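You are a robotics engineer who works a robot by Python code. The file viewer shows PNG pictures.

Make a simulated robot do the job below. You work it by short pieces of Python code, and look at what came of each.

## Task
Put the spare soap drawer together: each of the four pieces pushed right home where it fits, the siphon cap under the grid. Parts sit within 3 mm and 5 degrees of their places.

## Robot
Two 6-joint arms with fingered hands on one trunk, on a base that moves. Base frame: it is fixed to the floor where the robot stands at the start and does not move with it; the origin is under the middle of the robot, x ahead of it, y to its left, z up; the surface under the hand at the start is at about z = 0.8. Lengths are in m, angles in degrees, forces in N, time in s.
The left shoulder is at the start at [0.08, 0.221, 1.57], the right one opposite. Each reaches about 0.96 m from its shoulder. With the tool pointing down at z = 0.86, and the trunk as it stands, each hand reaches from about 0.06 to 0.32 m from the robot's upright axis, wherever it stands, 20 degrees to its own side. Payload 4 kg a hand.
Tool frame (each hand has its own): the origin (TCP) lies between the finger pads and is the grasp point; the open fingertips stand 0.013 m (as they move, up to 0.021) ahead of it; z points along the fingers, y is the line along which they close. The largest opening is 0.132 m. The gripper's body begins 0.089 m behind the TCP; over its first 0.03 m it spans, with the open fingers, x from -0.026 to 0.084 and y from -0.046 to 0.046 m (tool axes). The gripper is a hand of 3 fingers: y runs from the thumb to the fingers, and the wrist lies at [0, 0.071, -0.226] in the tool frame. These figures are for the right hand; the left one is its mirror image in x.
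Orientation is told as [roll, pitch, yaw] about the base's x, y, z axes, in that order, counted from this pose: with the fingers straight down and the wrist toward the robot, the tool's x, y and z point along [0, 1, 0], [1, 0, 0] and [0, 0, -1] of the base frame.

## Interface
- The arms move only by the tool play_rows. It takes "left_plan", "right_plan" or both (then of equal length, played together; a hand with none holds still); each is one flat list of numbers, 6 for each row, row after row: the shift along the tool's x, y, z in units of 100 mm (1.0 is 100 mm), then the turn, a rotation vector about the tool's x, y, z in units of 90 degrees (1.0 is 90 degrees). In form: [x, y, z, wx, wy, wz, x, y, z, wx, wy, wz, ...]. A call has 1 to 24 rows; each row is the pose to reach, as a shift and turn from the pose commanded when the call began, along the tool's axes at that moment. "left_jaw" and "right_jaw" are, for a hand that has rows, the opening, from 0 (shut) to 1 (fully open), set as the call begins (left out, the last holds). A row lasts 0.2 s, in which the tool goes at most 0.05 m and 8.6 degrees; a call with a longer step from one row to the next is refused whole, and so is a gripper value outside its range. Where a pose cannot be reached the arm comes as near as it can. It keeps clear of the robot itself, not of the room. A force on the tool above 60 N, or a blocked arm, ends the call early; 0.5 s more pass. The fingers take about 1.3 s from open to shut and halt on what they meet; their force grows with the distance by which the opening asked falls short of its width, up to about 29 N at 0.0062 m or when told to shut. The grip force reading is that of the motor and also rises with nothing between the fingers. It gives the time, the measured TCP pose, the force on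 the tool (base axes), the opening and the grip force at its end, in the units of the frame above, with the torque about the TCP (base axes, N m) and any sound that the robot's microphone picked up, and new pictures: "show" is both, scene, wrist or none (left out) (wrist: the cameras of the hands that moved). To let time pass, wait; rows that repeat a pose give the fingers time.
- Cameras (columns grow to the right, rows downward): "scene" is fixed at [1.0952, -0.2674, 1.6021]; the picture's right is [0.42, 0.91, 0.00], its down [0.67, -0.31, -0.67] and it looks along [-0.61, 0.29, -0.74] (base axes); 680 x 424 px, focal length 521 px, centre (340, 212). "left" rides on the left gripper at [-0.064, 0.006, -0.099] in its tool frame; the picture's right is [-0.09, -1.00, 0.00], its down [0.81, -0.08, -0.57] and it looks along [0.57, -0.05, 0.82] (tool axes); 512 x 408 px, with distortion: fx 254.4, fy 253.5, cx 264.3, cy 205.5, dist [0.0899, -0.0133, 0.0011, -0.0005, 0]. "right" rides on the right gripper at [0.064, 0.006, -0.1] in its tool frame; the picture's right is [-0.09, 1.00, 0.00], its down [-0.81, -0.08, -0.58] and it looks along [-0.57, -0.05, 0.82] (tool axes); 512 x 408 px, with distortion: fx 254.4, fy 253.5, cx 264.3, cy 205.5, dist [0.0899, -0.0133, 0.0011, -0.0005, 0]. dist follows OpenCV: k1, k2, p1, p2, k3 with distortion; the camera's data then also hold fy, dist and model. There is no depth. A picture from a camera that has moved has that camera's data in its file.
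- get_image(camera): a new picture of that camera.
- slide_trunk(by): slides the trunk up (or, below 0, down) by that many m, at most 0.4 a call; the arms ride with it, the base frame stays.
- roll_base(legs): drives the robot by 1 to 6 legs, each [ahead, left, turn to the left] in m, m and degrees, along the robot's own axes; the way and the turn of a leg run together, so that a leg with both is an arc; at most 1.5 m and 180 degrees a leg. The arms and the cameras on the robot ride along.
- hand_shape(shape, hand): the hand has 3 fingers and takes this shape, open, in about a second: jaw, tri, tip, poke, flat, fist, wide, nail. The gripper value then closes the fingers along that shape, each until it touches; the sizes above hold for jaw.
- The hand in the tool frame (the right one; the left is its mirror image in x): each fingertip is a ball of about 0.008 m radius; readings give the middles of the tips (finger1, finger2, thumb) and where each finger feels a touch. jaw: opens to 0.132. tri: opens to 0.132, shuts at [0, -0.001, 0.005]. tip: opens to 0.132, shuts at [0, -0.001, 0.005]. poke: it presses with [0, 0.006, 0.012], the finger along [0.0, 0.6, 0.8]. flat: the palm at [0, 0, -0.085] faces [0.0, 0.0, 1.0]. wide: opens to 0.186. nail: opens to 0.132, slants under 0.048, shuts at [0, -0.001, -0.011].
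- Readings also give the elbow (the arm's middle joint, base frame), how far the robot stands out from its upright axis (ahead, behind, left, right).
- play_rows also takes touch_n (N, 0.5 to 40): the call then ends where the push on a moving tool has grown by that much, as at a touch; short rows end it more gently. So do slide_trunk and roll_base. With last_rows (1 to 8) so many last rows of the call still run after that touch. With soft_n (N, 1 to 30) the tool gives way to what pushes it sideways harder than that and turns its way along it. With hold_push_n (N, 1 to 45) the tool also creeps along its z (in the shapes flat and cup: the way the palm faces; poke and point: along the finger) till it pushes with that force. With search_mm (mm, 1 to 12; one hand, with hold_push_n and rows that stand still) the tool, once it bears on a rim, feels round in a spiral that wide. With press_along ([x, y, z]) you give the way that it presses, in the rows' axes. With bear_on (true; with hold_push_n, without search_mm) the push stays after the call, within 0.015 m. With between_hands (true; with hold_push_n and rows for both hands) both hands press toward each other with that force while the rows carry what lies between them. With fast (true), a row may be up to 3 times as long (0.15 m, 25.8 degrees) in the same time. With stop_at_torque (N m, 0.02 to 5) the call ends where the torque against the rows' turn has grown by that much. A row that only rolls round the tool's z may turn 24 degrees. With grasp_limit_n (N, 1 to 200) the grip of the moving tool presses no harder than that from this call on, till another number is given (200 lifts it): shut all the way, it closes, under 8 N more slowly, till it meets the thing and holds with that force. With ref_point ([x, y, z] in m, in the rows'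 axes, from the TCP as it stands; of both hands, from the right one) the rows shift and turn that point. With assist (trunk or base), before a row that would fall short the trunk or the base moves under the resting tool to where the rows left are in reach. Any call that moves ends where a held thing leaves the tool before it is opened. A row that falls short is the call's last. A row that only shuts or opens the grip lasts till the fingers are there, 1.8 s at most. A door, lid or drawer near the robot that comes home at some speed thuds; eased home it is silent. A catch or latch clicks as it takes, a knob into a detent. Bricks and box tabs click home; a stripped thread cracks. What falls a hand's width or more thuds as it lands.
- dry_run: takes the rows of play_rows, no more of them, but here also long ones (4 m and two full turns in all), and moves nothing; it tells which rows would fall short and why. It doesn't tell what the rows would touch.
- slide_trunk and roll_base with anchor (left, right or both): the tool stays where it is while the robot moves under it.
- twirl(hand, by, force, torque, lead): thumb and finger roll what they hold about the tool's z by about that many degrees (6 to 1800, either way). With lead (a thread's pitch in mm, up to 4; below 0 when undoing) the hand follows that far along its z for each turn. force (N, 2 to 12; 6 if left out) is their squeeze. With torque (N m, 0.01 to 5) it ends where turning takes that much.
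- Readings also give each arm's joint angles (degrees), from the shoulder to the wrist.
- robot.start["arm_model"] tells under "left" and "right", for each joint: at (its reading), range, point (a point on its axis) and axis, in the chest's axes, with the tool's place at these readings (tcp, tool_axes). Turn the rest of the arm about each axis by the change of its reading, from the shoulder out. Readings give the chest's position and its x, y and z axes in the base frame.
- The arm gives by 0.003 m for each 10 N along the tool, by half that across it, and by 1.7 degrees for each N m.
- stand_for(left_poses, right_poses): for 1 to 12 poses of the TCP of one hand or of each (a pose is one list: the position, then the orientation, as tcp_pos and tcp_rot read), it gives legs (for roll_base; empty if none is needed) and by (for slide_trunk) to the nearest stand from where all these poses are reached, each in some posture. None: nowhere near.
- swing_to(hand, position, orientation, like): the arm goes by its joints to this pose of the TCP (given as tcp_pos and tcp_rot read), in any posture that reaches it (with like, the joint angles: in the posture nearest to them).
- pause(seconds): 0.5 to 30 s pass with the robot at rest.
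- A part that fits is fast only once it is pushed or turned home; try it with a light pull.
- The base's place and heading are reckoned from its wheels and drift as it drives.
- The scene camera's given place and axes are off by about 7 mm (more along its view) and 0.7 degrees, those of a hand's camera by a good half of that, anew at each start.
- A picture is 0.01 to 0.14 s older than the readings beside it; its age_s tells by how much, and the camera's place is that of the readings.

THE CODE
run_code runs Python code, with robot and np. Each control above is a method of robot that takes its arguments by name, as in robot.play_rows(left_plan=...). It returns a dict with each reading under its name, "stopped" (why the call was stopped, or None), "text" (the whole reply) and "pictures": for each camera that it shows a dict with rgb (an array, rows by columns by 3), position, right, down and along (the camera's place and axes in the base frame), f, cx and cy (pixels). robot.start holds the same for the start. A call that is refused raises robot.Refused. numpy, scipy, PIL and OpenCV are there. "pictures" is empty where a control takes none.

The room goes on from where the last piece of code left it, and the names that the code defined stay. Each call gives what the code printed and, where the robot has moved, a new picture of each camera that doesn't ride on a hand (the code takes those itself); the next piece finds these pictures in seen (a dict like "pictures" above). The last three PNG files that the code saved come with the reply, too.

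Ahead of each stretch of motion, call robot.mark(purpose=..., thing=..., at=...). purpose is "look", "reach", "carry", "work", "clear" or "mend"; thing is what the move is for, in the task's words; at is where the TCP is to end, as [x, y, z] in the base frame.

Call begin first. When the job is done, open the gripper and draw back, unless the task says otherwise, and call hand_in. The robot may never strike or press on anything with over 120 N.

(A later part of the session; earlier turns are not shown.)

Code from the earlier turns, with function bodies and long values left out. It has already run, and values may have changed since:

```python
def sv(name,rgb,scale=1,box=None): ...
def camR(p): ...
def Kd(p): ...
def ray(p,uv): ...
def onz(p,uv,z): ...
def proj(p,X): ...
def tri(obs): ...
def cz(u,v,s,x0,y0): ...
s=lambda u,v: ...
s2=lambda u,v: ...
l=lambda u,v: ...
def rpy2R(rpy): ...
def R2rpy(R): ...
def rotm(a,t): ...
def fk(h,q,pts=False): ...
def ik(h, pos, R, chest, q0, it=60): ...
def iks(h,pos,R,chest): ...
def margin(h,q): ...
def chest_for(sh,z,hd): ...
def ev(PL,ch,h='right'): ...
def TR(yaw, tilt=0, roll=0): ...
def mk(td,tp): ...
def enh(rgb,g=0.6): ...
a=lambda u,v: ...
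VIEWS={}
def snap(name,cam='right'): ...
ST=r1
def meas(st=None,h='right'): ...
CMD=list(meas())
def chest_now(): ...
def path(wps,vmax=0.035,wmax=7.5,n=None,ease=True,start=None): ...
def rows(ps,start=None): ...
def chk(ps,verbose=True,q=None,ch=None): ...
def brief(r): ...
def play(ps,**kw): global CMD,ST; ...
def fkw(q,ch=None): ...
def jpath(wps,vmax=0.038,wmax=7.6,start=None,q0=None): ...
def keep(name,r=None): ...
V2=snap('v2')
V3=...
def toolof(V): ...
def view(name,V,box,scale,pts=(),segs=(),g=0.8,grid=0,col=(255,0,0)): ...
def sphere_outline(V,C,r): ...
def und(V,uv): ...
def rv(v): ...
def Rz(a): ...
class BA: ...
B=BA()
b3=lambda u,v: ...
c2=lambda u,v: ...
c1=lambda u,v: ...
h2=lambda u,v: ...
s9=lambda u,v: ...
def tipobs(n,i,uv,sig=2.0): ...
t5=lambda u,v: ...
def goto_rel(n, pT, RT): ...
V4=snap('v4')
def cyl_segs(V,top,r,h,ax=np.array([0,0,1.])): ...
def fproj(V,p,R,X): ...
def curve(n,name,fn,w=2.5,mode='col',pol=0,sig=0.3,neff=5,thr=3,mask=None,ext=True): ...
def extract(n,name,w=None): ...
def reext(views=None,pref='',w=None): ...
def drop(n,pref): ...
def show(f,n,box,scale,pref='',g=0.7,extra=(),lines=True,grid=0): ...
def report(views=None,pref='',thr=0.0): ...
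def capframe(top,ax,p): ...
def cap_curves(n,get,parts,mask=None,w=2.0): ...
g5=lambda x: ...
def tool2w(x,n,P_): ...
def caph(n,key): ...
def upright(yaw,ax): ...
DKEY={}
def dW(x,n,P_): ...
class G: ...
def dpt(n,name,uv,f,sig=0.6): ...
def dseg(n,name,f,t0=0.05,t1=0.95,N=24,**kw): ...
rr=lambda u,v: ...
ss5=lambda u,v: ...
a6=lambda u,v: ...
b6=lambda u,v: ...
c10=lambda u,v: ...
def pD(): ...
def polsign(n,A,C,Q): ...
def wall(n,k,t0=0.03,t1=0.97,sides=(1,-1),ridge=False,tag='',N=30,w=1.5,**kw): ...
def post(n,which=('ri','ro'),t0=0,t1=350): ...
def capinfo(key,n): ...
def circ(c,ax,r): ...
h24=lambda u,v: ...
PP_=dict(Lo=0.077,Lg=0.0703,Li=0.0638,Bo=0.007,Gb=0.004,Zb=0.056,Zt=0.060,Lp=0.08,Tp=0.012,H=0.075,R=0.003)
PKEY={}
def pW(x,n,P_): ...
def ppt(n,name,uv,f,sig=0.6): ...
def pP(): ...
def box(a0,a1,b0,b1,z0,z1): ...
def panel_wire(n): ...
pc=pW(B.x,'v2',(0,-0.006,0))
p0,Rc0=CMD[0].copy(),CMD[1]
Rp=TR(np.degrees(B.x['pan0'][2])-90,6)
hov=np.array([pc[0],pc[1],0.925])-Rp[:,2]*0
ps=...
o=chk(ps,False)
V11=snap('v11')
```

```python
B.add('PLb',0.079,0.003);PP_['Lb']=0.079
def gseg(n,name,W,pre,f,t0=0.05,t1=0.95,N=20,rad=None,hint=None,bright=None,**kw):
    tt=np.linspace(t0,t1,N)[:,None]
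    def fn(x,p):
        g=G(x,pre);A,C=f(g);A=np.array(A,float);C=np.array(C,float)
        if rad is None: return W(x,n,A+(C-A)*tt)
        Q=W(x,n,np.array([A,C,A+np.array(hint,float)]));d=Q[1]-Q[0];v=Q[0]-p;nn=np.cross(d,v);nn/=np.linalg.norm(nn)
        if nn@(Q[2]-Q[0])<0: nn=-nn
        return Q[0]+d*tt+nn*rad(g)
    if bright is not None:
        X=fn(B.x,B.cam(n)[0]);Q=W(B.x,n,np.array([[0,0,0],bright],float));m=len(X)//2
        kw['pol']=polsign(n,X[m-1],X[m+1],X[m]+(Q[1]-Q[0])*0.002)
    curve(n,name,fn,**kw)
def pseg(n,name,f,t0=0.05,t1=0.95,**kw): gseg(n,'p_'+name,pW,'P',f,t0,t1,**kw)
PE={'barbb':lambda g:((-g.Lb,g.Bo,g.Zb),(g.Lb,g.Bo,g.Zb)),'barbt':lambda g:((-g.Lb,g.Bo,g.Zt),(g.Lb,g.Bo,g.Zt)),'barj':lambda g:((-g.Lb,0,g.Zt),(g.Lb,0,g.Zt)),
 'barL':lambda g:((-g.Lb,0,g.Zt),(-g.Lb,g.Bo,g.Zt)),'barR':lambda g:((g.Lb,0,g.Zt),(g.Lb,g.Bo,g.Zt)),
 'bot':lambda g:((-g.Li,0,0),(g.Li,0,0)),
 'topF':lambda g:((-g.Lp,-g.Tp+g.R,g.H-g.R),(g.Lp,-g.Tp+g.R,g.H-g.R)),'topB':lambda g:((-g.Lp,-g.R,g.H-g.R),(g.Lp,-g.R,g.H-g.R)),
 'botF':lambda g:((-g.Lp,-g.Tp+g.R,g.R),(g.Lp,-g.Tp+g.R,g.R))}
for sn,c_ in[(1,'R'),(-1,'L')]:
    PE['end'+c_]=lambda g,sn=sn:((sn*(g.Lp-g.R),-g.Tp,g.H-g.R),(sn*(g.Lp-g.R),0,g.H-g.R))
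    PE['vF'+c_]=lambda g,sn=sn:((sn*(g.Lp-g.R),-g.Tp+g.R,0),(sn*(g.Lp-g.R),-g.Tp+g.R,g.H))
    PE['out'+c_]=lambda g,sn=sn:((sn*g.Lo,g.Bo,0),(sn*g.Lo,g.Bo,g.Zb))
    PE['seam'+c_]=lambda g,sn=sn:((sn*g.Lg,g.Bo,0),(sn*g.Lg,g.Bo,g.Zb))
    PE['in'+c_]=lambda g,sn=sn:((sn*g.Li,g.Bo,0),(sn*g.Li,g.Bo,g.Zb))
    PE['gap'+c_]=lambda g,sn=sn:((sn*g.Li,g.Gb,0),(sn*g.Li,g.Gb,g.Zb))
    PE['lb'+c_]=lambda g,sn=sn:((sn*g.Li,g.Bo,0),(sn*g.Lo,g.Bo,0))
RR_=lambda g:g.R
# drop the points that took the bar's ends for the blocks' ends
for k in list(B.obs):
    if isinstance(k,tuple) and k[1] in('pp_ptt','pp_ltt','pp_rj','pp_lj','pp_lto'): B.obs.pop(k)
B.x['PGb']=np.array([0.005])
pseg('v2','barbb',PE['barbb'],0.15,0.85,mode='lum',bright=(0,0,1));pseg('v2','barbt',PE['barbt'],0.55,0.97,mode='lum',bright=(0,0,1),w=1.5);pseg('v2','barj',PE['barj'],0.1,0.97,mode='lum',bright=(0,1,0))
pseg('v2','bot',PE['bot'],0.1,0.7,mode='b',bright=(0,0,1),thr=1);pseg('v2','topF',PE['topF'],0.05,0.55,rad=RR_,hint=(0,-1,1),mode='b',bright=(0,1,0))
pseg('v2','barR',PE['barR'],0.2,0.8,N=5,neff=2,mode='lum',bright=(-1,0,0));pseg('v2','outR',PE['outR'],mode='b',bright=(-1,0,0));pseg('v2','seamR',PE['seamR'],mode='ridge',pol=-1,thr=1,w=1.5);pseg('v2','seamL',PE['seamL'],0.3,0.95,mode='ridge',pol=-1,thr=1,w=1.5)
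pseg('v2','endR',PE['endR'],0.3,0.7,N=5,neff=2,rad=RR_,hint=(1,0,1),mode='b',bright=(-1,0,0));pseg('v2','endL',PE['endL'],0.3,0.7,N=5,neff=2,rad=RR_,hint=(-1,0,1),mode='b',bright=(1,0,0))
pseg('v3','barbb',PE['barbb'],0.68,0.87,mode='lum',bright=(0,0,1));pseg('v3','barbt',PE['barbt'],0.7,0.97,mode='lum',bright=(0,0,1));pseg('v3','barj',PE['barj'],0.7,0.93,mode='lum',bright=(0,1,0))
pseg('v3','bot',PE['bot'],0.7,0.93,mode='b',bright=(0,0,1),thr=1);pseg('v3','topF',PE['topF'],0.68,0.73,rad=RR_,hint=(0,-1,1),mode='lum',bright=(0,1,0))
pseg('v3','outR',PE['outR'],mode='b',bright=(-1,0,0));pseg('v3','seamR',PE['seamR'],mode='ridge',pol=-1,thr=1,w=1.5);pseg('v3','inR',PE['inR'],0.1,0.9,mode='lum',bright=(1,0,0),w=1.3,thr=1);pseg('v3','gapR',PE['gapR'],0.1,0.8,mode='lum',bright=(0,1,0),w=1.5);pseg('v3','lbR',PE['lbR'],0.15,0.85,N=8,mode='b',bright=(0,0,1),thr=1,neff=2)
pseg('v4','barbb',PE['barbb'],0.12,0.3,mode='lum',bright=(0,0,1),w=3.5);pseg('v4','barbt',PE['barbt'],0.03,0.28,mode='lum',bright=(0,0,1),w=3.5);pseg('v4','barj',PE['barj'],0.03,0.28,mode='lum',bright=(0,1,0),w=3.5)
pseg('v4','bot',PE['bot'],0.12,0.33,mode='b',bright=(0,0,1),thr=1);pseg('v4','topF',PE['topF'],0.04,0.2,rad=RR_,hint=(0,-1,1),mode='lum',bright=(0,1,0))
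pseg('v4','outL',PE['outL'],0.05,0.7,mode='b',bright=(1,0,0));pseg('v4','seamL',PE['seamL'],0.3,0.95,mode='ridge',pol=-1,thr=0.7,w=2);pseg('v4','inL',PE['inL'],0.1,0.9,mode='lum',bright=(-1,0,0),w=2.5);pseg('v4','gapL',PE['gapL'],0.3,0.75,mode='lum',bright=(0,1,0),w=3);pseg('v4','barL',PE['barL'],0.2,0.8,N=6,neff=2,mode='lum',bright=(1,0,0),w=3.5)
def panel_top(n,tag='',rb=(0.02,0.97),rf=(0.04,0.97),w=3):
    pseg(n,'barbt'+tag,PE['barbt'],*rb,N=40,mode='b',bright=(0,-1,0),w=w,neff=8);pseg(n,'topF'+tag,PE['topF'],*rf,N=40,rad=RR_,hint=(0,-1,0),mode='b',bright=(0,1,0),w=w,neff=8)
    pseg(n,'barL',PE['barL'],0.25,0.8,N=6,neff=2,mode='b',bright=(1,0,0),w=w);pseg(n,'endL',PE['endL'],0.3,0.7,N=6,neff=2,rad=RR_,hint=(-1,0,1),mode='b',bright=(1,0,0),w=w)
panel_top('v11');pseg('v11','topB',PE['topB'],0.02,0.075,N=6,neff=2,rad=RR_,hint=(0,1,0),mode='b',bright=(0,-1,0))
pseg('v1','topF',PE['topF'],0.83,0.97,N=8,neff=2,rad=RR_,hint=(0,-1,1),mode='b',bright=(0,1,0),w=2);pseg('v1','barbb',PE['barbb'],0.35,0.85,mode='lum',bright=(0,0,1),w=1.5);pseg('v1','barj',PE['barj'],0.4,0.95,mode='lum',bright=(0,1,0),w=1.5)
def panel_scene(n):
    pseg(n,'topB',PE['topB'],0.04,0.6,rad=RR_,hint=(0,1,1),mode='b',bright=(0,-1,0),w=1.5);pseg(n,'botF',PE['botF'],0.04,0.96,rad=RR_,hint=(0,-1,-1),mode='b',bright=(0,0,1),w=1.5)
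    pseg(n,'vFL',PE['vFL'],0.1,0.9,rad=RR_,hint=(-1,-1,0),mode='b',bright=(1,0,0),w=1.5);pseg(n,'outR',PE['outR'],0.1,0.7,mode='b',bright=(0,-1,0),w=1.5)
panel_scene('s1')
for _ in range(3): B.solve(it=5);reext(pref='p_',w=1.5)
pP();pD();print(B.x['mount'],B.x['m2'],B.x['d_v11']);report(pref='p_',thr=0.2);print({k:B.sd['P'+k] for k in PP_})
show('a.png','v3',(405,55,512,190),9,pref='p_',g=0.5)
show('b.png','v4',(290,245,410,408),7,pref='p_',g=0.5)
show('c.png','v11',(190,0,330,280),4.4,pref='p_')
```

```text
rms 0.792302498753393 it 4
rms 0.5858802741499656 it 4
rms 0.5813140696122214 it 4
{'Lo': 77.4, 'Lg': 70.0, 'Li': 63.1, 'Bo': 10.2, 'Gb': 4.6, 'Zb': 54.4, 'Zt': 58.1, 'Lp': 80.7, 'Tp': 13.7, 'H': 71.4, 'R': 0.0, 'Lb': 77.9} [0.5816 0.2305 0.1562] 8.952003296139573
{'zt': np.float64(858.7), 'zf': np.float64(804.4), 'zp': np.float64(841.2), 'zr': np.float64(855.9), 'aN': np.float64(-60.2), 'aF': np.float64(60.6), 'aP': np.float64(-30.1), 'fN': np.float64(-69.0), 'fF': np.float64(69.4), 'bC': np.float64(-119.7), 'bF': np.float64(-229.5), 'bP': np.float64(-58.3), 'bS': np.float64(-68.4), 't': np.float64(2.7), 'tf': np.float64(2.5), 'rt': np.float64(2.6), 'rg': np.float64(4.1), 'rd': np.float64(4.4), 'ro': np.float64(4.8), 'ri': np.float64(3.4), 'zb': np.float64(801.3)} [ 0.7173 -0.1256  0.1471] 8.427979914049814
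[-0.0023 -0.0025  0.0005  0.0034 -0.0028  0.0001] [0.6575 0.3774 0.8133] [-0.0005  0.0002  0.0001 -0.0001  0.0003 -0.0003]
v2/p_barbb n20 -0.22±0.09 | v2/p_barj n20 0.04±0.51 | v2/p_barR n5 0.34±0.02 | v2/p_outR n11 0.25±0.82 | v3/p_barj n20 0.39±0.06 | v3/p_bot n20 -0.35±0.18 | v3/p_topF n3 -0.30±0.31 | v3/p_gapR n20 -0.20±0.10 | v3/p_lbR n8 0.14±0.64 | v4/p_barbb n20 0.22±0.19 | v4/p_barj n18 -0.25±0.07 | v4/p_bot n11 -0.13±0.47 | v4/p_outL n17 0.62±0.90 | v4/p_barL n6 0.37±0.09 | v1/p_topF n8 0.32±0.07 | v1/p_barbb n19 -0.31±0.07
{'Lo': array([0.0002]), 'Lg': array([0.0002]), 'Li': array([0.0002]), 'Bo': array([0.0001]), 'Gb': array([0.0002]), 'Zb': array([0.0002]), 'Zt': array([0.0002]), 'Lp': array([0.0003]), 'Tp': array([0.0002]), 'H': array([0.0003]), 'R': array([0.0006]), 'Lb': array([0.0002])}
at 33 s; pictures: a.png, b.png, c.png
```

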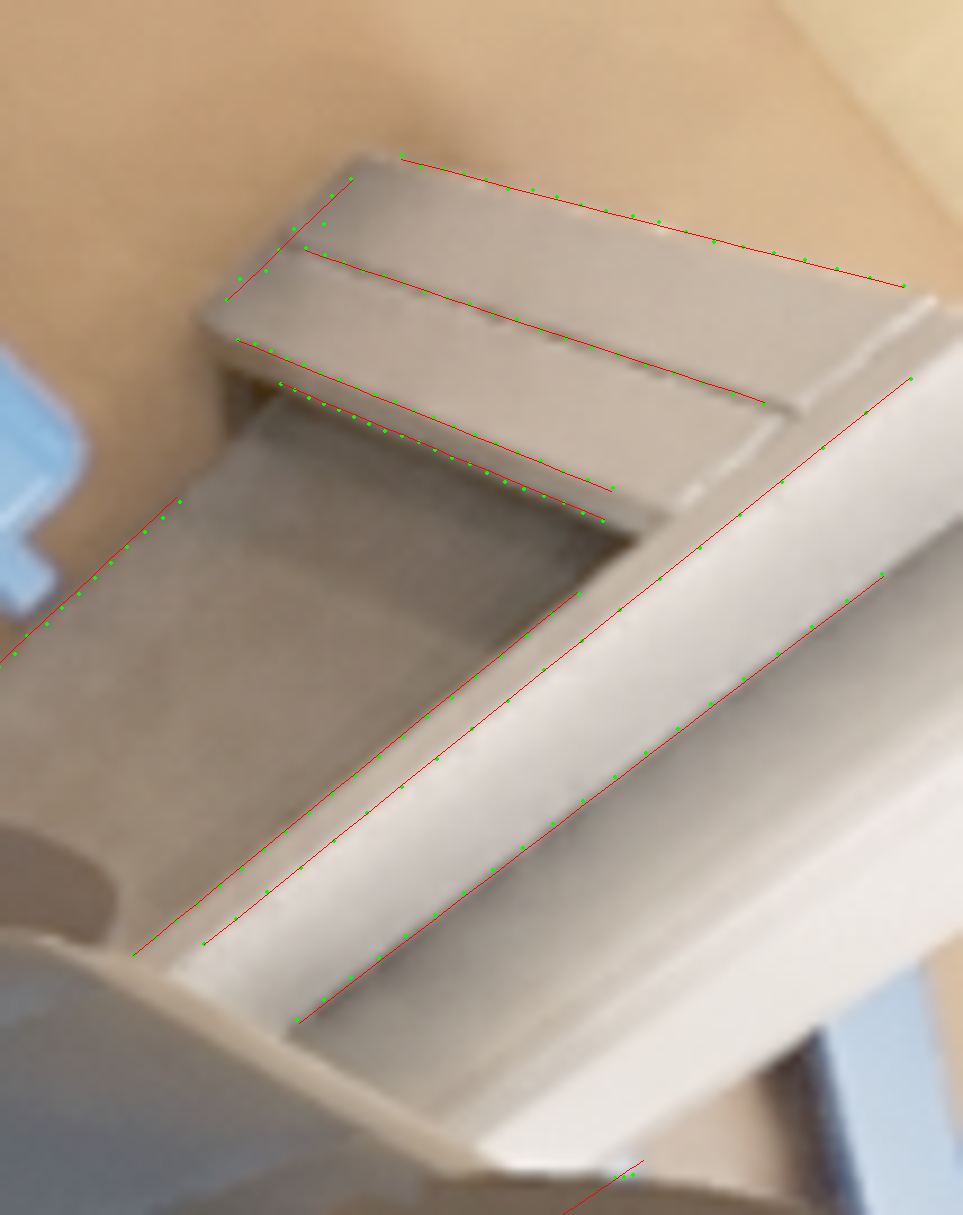

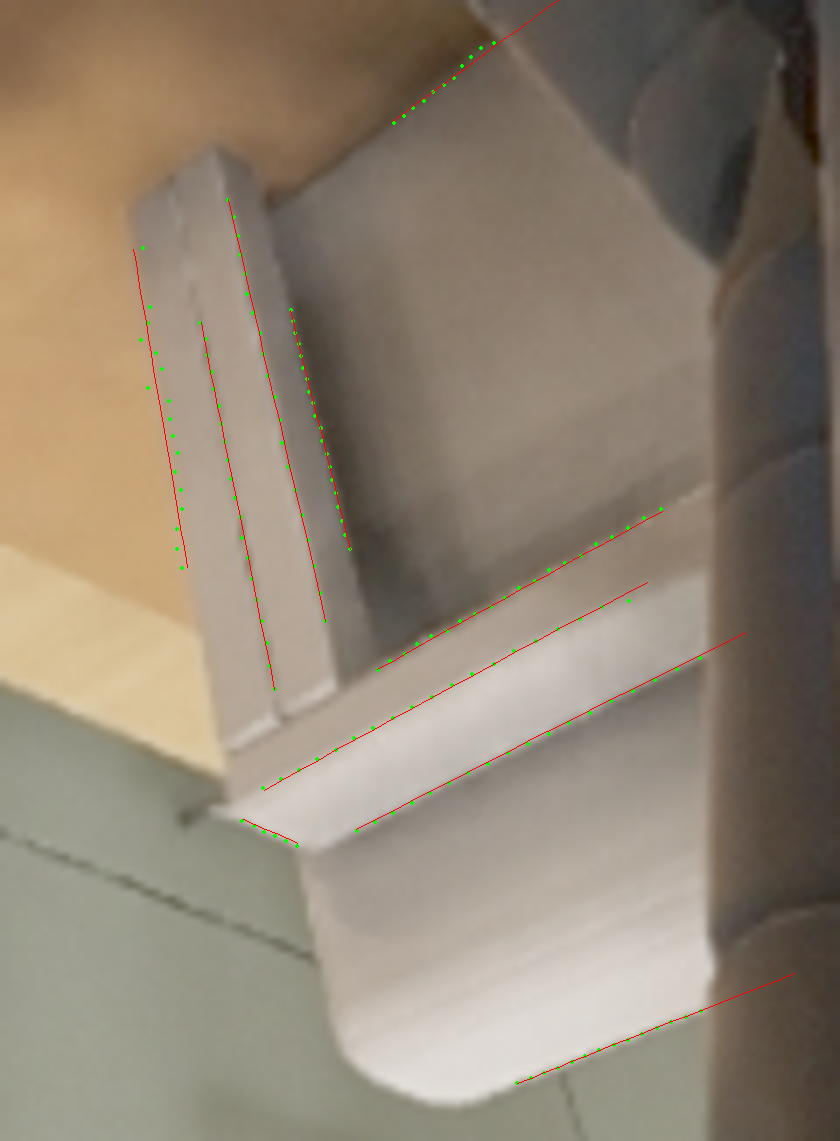

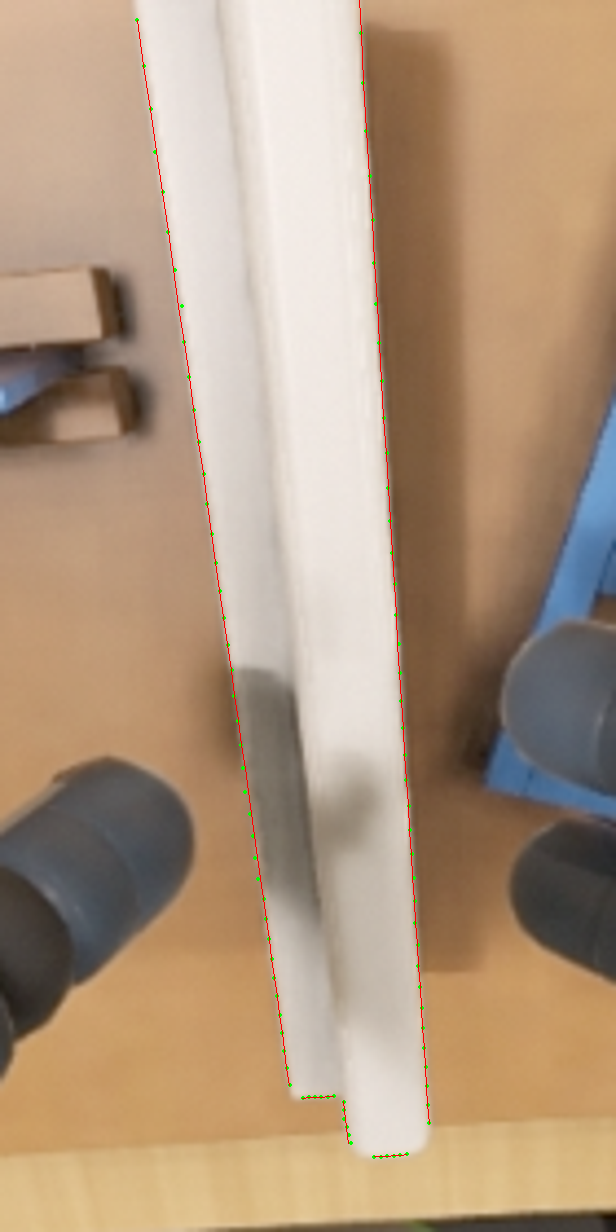

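```python
B.add('PR',0.0035,0.0002)
PE['bot']=lambda g:((-g.Li,-g.R,g.R),(g.Li,-g.R,g.R))
B.x['PH']=np.array([0.074])
for n,t0,t1 in [('v2',0.1,0.7),('v3',0.7,0.93),('v4',0.12,0.3)]: pseg(n,'bot',PE['bot'],t0,t1,rad=RR_,hint=(0,1,-1),mode='b',bright=(0,0,1),thr=1,w=3,sig=0.5)
drop('v3','p_topF');drop('v4','p_outL');drop('v3','p_lbR');drop('v2','p_outR')
for _ in range(3): B.solve(it=5);reext(pref='p_',w=1.5)
pP();pD();print(B.x['mount'],B.x['m2'],B.x['d_v11'],B.x['d_v2'],B.x['d_v3'],B.x['d_v4']);report(pref='p_',thr=0.2)
print({k:v.round(1) for k,v in B.r.items() if np.abs(v).max()>1.8 and k not in B.cur})
show('a.png','s1',(415,170,510,265),11,pref='p_',extra=[])
show('b.png','v2',(135,215,325,335),6.5,pref='p_')
```

```text
rms 0.5305196001603348 it 4
rms 0.5017832948968706 it 4
rms 0.5017912017385678 it 4
{'Lo': 77.6, 'Lg': 70.2, 'Li': 63.3, 'Bo': 10.1, 'Gb': 4.5, 'Zb': 56.4, 'Zt': 60.3, 'Lp': 81.6, 'Tp': 14.0, 'H': 74.8, 'R': 3.5, 'Lb': 78.0} [0.5817 0.2304 0.1542] 8.834023884942491
{'zt': np.float64(859.4), 'zf': np.float64(805.3), 'zp': np.float64(842.0), 'zr': np.float64(856.7), 'aN': np.float64(-60.0), 'aF': np.float64(60.4), 'aP': np.float64(-30.0), 'fN': np.float64(-68.8), 'fF': np.float64(69.2), 'bC': np.float64(-119.3), 'bF': np.float64(-228.6), 'bP': np.float64(-58.1), 'bS': np.float64(-68.2), 't': np.float64(2.7), 'tf': np.float64(2.5), 'rt': np.float64(2.6), 'rg': np.float64(4.1), 'rd': np.float64(4.4), 'ro': np.float64(4.8), 'ri': np.float64(3.4), 'zb': np.float64(802.2)} [ 0.7178 -0.1258  0.1459] 8.357468592120231
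[-0.002  -0.0024  0.0003  0.0025 -0.003   0.0011] [0.6587 0.3768 0.811 ] [-0.0004 -0.0001  0.0003  0.0002  0.0003 -0.0012] [ 0.     -0.      0.     -0.0019  0.      0.0003] [-0.0005 -0.0002 -0.0003 -0.0002  0.0003 -0.0027] [ 0.0003 -0.0001  0.      0.001  -0.0009  0.0009]
v2/p_barj n19 0.02±0.47 | v2/p_barR n5 0.26±0.02 | v3/p_barbb n20 -0.20±0.06 | v3/p_bot n20 -0.27±0.17 | v4/p_barbt n19 0.21±0.30 | v4/p_barj n18 -0.38±0.07 | v4/p_bot n12 -0.22±0.48 | v4/p_barL n6 0.40±0.10 | v1/p_barbb n19 -0.20±0.07 | s1/p_topB n20 0.29±0.11 | s1/p_botF n20 -0.25±0.06
{('s1', 'm2'): array([ 0.7, -2.5]), ('v1', 'm3'): array([-0.4,  2. ]), ('r0', 'dp_mid'): array([-0.8, -2.1]), ('s1', 'dp_midF'): array([-2.1,  1.7]), ('v3', 'pp_pbi'): array([-2.5, -0.7]), ('v2', 'pp_pti'): array([ 1.8, -0.5]), ('v3', 'pp_pto'): array([2.2, 0. ]), ('v2', 'pp_lti'): array([-3. ,  1.2]), ('v1', 'pp_lbo'): array([-2.4, -1.5]), ('v3', 'pp_rsb'): array([-2.7, -0. ])}
at 33 s; pictures: a.png, b.png
```

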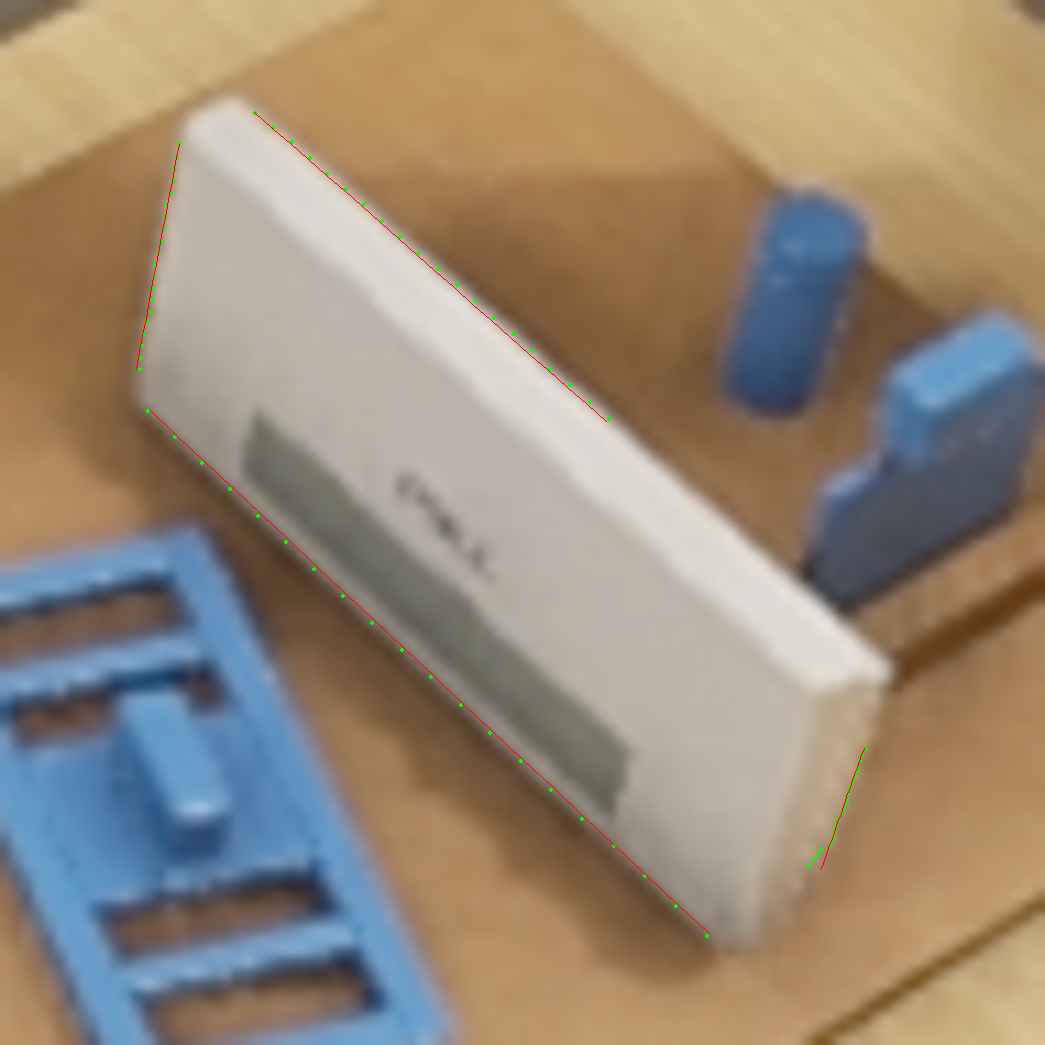

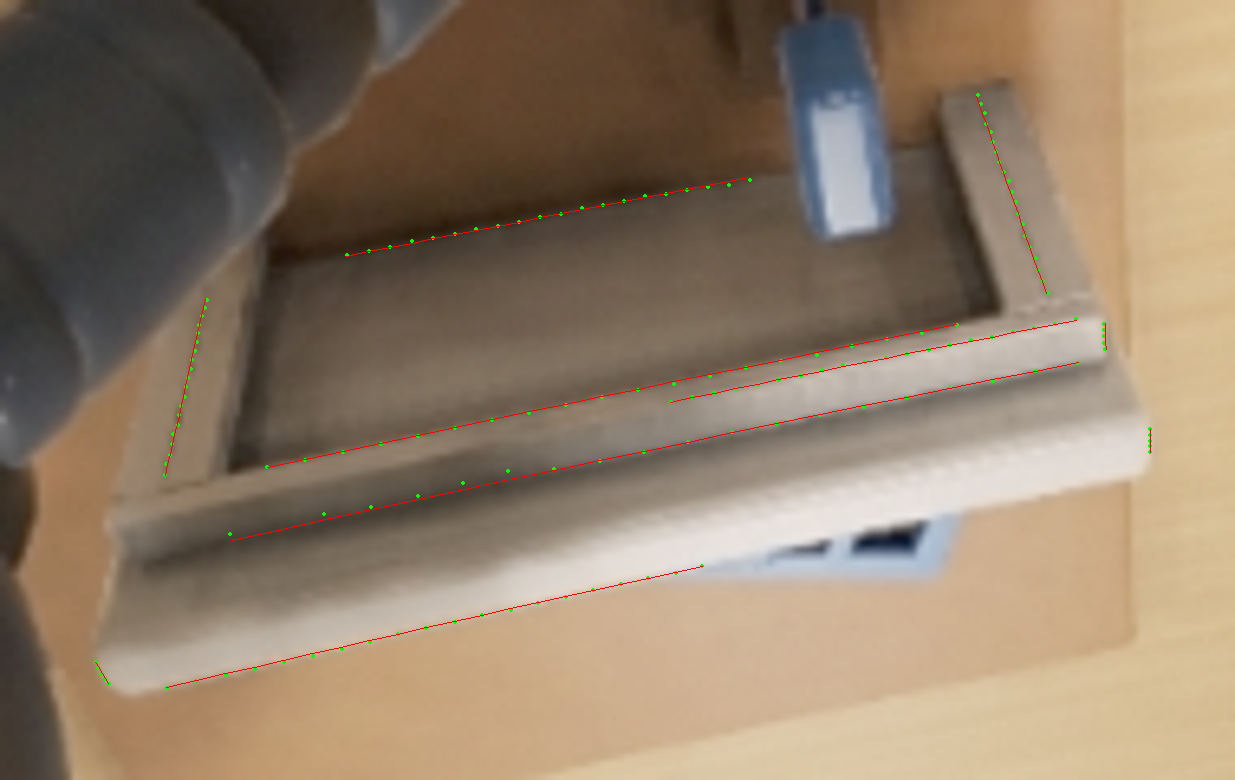

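```python
gp=G(B.x,'P');Rp=TR(np.degrees(B.x['pan0'][2])-90,6)
ball=pW(B.x,'v2',(0,-gp.Tp/2,0.0695))
tgt=ball-Rp@np.array([0,-0.0005,0.004])
g=goto_rel('v11',tgt,Rp);print(tgt,g[0])
ps=path([g],vmax=0.018)
r=play(ps,right_jaw=0.22)
V12=snap('v12');B.addview('v12')
panel_top('v12',rb=(0.02,0.9),rf=(0.04,0.9),w=4)
for _ in range(3): B.solve(['d_v12'],verbose=False);reext(['v12'],w=1.5)
p,R=B.toolpose('v12');print(p,tgt,R2rpy(R),R2rpy(Rp),B.x['d_v12'],ST['right_fingertips']);report(['v12'])
show('a.png','v12',(0,0,512,408),2.4)
```

```text
[0.5824 0.2229 0.8845] [0.5845 0.2234 0.8846]
{'stopped': None, 'time_s': 34.7, 'right_tcp_pos': [0.5844, 0.2221, 0.8843], 'right_tcp_rot': [6.1, 0.4, -81.2], 'right_wrist_force': [0.6, 0.3, -0.8], 'right_moment': [-0.04, -0.01, 0.03], 'right_finger_gap': 0.0289, 'right_gripper_force': 0.0, 'right_joint angles': [9.8, 0.6, 0.0, 88.2, 34.3, -64.7, 111.1]}
{"right joints allow a turn about the tool's z of": [40.0, -90.0]}
[0.5839 0.2224 0.8844] [0.5824 0.2229 0.8845] [  6.2058   0.4101 -81.1826] [  6.      0.    -81.166] [ 0.0001  0.0003  0.0003  0.0008 -0.0001  0.0006] [[0.0118, 0.0219, 0.0053], [-0.0115, 0.0216, 0.0051], [-0.0001, -0.025, 0.0036]]
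v12/p_barbt n39 -0.11±0.50 | v12/p_topF n40 0.05±0.24 | v12/p_barL n6 -0.07±0.08 | v12/p_endL n6 0.13±0.11
at 35 s; pictures: scene, a.png
```

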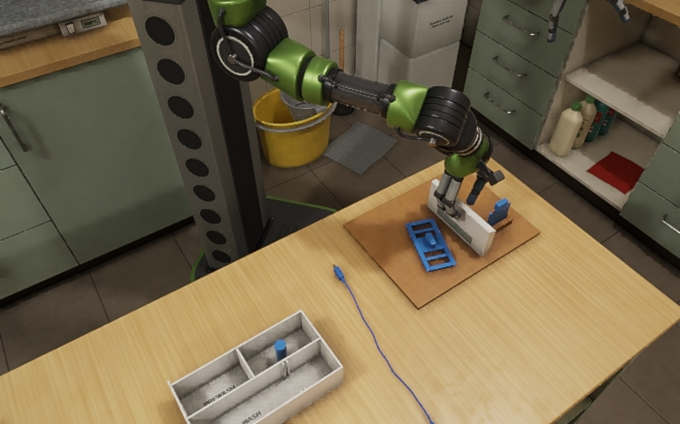

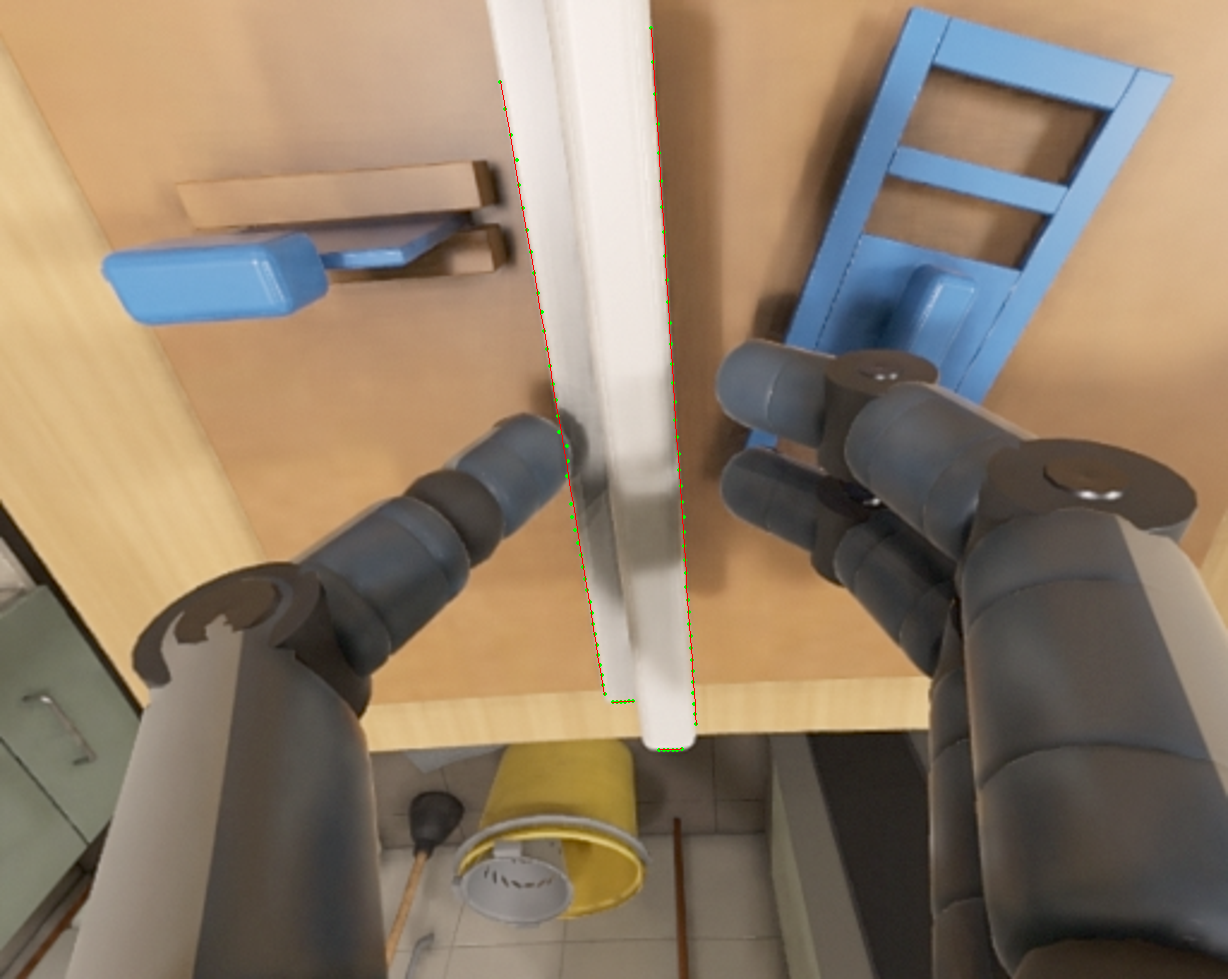

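```python
Rp2=TR(np.degrees(B.x['pan0'][2])-90,6,-2.2)
tgt2=pW(B.x,'v2',(0.001,-gp.Tp/2-0.0003,0.0692))-Rp2@np.array([0,-0.0005,0.0046])
g=goto_rel('v12',tgt2,Rp2);print(g[0]-CMD[0])
r=play([g,g],right_jaw=0.0)
V13=snap('v13');B.addview('v13');print(ST['right_fingertips'],toolof(V13)[0])
VIEWS['s13']=robot.get_image(camera='scene')['pictures']['scene']
show('a.png','v13',(0,0,512,408),2.4,extra=panel_wire('v13'))
show('b.png','s13',(415,170,510,265),11,extra=panel_wire('s13'))
```

```text
[-0.0006  0.0006  0.0003]
{'stopped': None, 'time_s': 35.9, 'right_tcp_pos': [0.583, 0.2233, 0.8857], 'right_tcp_rot': [5.9, -2.5, -81.2], 'right_wrist_force': [0.8, -0.4, 0.6], 'right_moment': [0.03, -0.02, 0.02], 'right_finger_gap': 0.0111, 'right_gripper_force': 29.5, 'right_joint angles': [8.3, 1.5, 0.0, 87.8, 30.8, -65.8, 113.9]}
{'right_touch': [[0.0127, 0.0059, 0.0049], [-0.0117, 0.0062, 0.0056], [0.0, -0.0174, 0.0137]], "right joints allow a turn about the tool's z of": [40.0, -90.0]}
[[0.0123, 0.012, 0.0048], [-0.012, 0.0119, 0.0053], [-0.0005, -0.0167, 0.0043]] [0.5829 0.2227 0.8847]
at 36 s; pictures: scene, a.png, b.png
```

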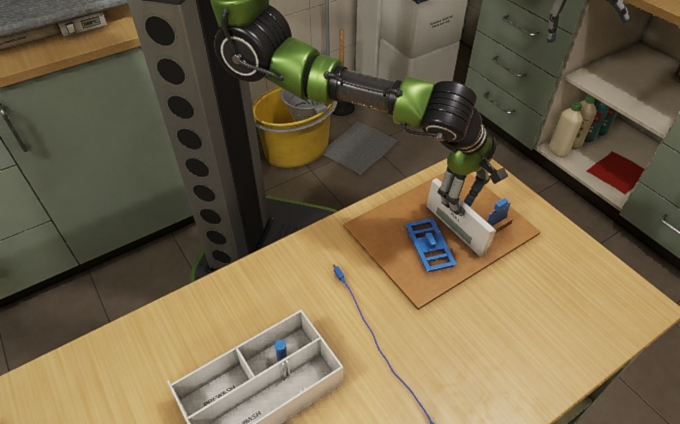

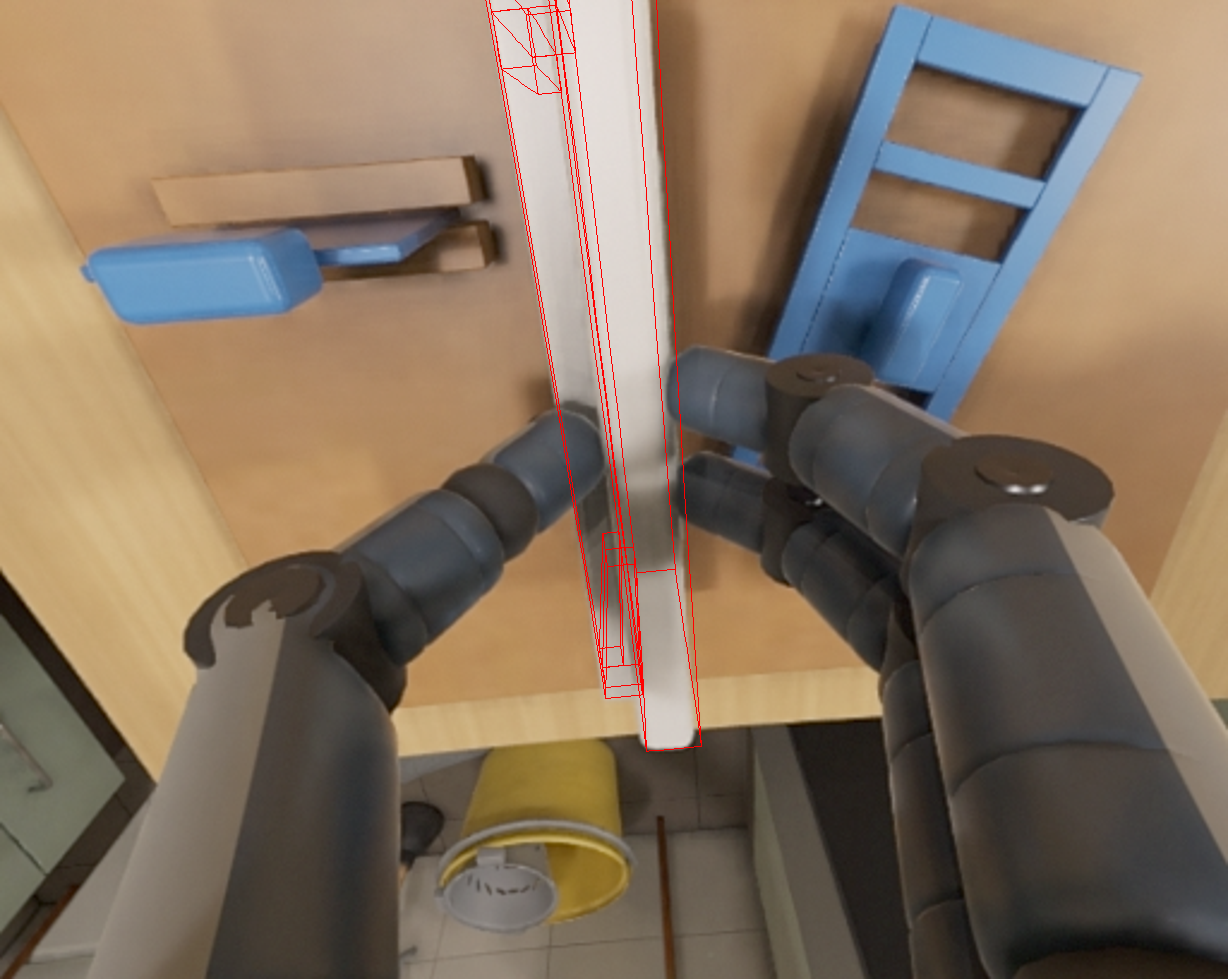

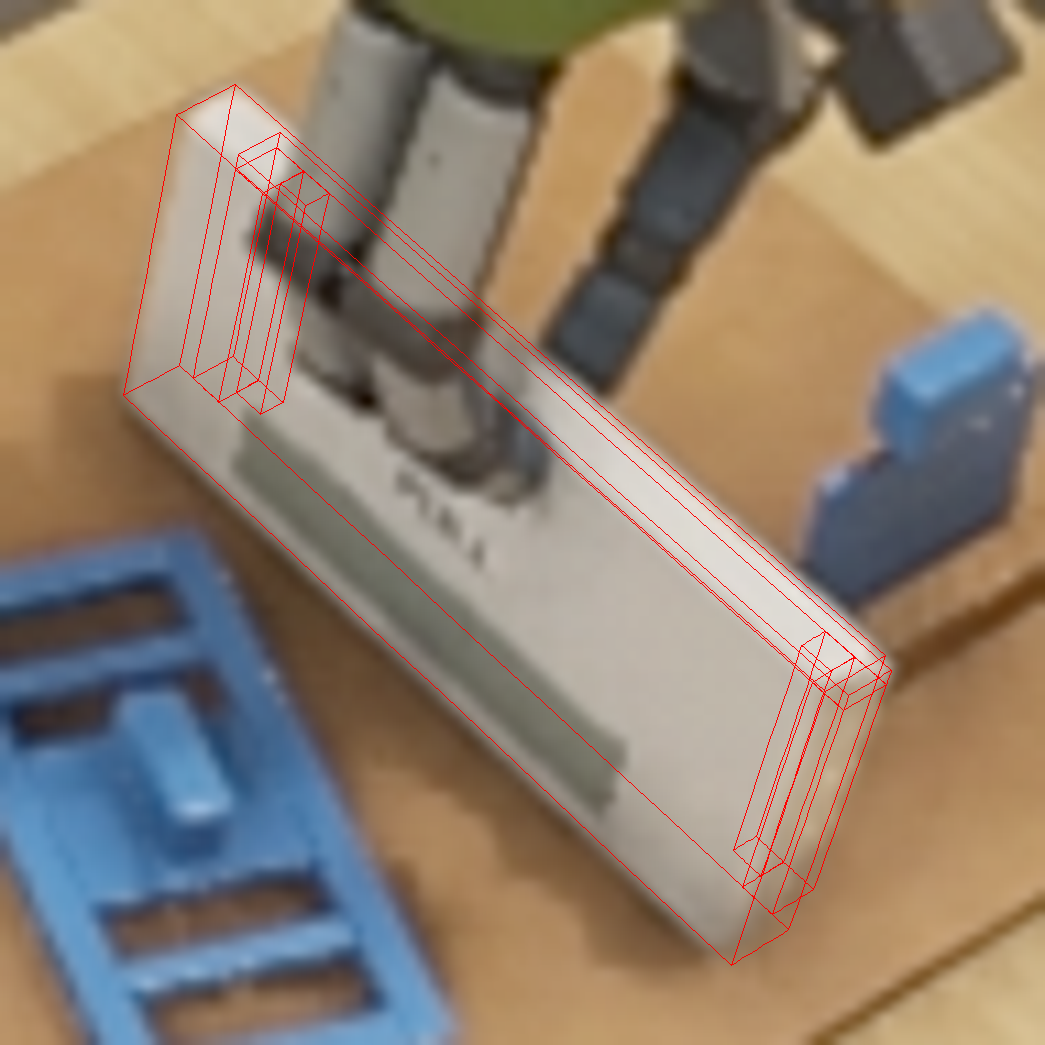

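```python
B.add('dr2',B.x['dr']+[-0.003,-0.003,0]);DKEY['s11']='dr2'
for k in['N','M','F','B','C','Fl']: wall('s11',k,0.05,0.95,ridge=True,w=2.5)
for _ in range(3): B.solve(['dr2'],verbose=False);reext(['s11'],w=1.2)
print(B.x['dr'],B.x['dr2']);report(['s11'])
# panel in the hand: origin of the panel frame and its axes in the tool frame
p,R=B.toolpose('v12');p13,R13=B.toolpose('v13')
Pw=pW(B.x,'v2',(0,0,0));PRw=Rz(B.x['pan0'][2])
PH0=(R13.T@(Pw-p13),R13.T@PRw)
def inhand(n,key,H0,piv):
    def W(x,P_):
        p,R=B.toolpose(n,x);d=x[key];Q=rv(d[3:]);return ((P_-piv)@Q.T+piv+d[:3])@(R@H0[1]).T+p+R@H0[0]
    return W
PIV=np.array([0,-0.007,0.069])
g_=G(B.x);yaw=B.x['dr2'][2]
def panel_goal(key,dkey,h,db=0.0,da=0.0):
    g_=G(B.x);gp=G(B.x,'P');d=B.x[dkey];Q=Rz(d[2])
    o=Q@np.array([(g_.fN+g_.fF)/2+da,g_.bF-gp.Gb/2+db,g_.zt+h])+[d[0],d[1],0]
    dd=B.x[key];Qh=rv(dd[3:]);Ht=PH0[0]+PH0[1]@(PIV+dd[:3]-Qh@PIV);HR=PH0[1]@Qh
    RT=Q@HR.T;return o-RT@Ht,RT
B.add('ph13',np.zeros(6),[0.003]*3+[0.05]*3)
pg,Rg=panel_goal('ph13','dr2',0.014);print(pg,R2rpy(Rg))
g=goto_rel('v13',pg,Rg);p0=CMD[0].copy()
ps=path([(p0+[0,0,0.035],CMD[1]),(p0+[0.01,-0.03,0.066],CMD[1]),((0.68,0.02,0.953),g[1]),((0.745,-0.2,0.952),g[1]),g],vmax=0.04)
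o=chk(ps);print(robot.dry_run(right_plan=rows(ps))['text'])
```

```text
[ 0.7178 -0.1258  0.1459] [ 0.7135 -0.1293  0.1622]
s11/d_Nc n30 0.03±0.02 | s11/d_Mc n30 -0.01±0.08 | s11/d_Fc n19 -0.01±0.06 | s11/d_Bc n30 0.08±0.04 | s11/d_Cc n30 0.11±0.11 | s11/d_Flc n16 -0.13±0.23
[ 0.7523 -0.3645  0.9476] [  5.8852  -2.5275 -80.7682]
[0.5839 0.224  0.9035] [  5.  -2. -81.] [  8.   2.  89.  30. -69. 116.] 
[0.5856 0.2187 0.9333] [  5.  -2. -81.] [  9.   2.  95.  30. -73. 118.] 
[0.5966 0.1873 0.9511] [  5.  -2. -81.] [ 14.   0. 100.  31. -78. 115.] 
[0.6112 0.156  0.9519] [  5.  -2. -81.] [ 19.  -1. 101.  33. -81. 111.] 
[0.6294 0.122  0.9525] [  5.  -2. -81.] [ 25.  -1. 101.  34. -85. 106.] 
[0.6489 0.0863 0.9528] [  5.  -2. -81.] [ 31.   0. 100.  36. -88. 101.] 
[0.6672 0.0501 0.953 ] [  5.  -2. -81.] [ 37.   1.  99.  37. -92.  96.] 
[0.6822 0.0142 0.953 ] [  5.  -2. -81.] [ 42.   3.  98.  38. -95.  92.] 
[ 0.6959 -0.0216  0.953 ] [  5.  -2. -81.] [ 48.   4.  96.  38. -98.  87.] 
[ 0.7095 -0.0579  0.9529] [  5.  -2. -81.] [  53.    6.   93.   38. -100.   83.] 
[ 0.7221 -0.0947  0.9527] [  5.  -2. -81.] [  57.    9.   90.   38. -103.   79.] 
[ 0.7329 -0.1317  0.9525] [  5.  -2. -81.] [  62.   11.   87.   38. -105.   75.] 
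[ 0.741  -0.1691  0.9522] [  5.  -2. -81.] [  66.   14.   83.   37. -107.   71.] 
[ 0.7455 -0.2065  0.9519] [  5.  -2. -81.] [  70.   16.   80.   37. -108.   67.] 
[ 0.7485 -0.2443  0.9513] [  5.  -2. -81.] [  74.   19.   75.   36. -110.   63.] 
[ 0.7509 -0.2824  0.9503] [  5.  -2. -81.] [  78.   23.   70.   34. -110.   58.] 
[ 0.7526 -0.3209  0.9489] [  5.  -2. -81.] [  81.   26.   64.   33. -110.   54.] 
[ 0.7532 -0.3499  0.9479] [  5.  -2. -81.] [  84.   30.   59.   32. -110.   50.] 
[ 0.7533 -0.3635  0.9474] [  5.  -2. -81.] [  85.   31.   56.   31. -110.   49.] 
every row is in reach
right fingertips at the last pose, as now bent (base frame): [[0.766, -0.375, 0.944], [0.742, -0.379, 0.942], [0.749, -0.348, 0.943]]
at 36 s; pictures: scene
```

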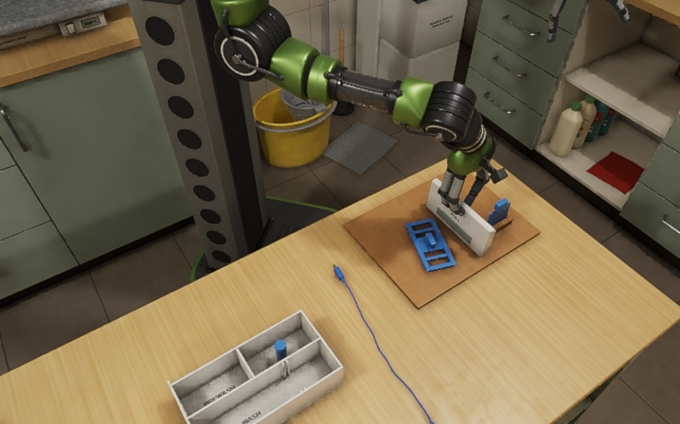

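```python
robot.mark(purpose='carry',thing='front panel',at=[0.752,-0.3645,0.877])
pg,Rg=panel_goal('ph13','dr2',0.016,db=0.03)
g=goto_rel('v13',pg,Rg)
ps=path([(p0+[0,0,0.035],CMD[1]),(p0+[0.01,-0.03,0.066],CMD[1]),((0.68,0.02,0.953),g[1]),((0.74,-0.2,0.952),g[1]),g],vmax=0.04)
o=chk(ps,False);print(max(e for q,e in o),min(q[5] for q,e in o),len(ps))
r=play(ps)
V14=snap('v14');B.addview('v14');print(ST['right_fingertips'],toolof(V14)[0],CMD[0])
VIEWS['s14']=robot.get_image(camera='scene')['pictures']['scene']
DKEY['v14']=DKEY['s14']='dr2'
B.add('ph14',np.zeros(6),[0.003]*3+[0.05]*3);PKEY['v14']=PKEY['s14']=inhand('v14','ph14',PH0,PIV)
sv('a.png',enh(V14['rgb'],0.9),2.4)
view('b.png',VIEWS['s14'],(110,310,260,424),8)
show('c.png','s14',(110,310,260,424),8,extra=panel_wire('s14'))
```

```text
1.6575076843337357e-05 -110.97180671480469 18
{'stopped': None, 'time_s': 40.9, 'right_tcp_pos': [0.7476, -0.3359, 0.9484], 'right_tcp_rot': [5.8, -2.0, -80.7], 'right_wrist_force': [-0.1, -0.5, -1.3], 'right_moment': [0.02, 0.02, 0.0], 'right_finger_gap': 0.0116, 'right_gripper_force': 28.6, 'right_joint angles': [83.5, 26.5, 0.0, 64.2, 32.9, -111.6, 51.7]}
{'right_touch': [[0.011, 0.0063, 0.0056], [-0.0124, 0.0058, 0.0045], [-0.0012, -0.0171, 0.0126]], "right joints allow a turn about the tool's z of": [120.0, -10.0]}
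[[0.012, 0.0104, 0.0053], [-0.0119, 0.0114, 0.0036], [-0.0001, -0.0157, 0.0044]] [ 0.7478 -0.3363  0.9488] [ 0.7484 -0.3339  0.9494]
at 41 s; pictures: scene, a.png, b.png, c.png
```

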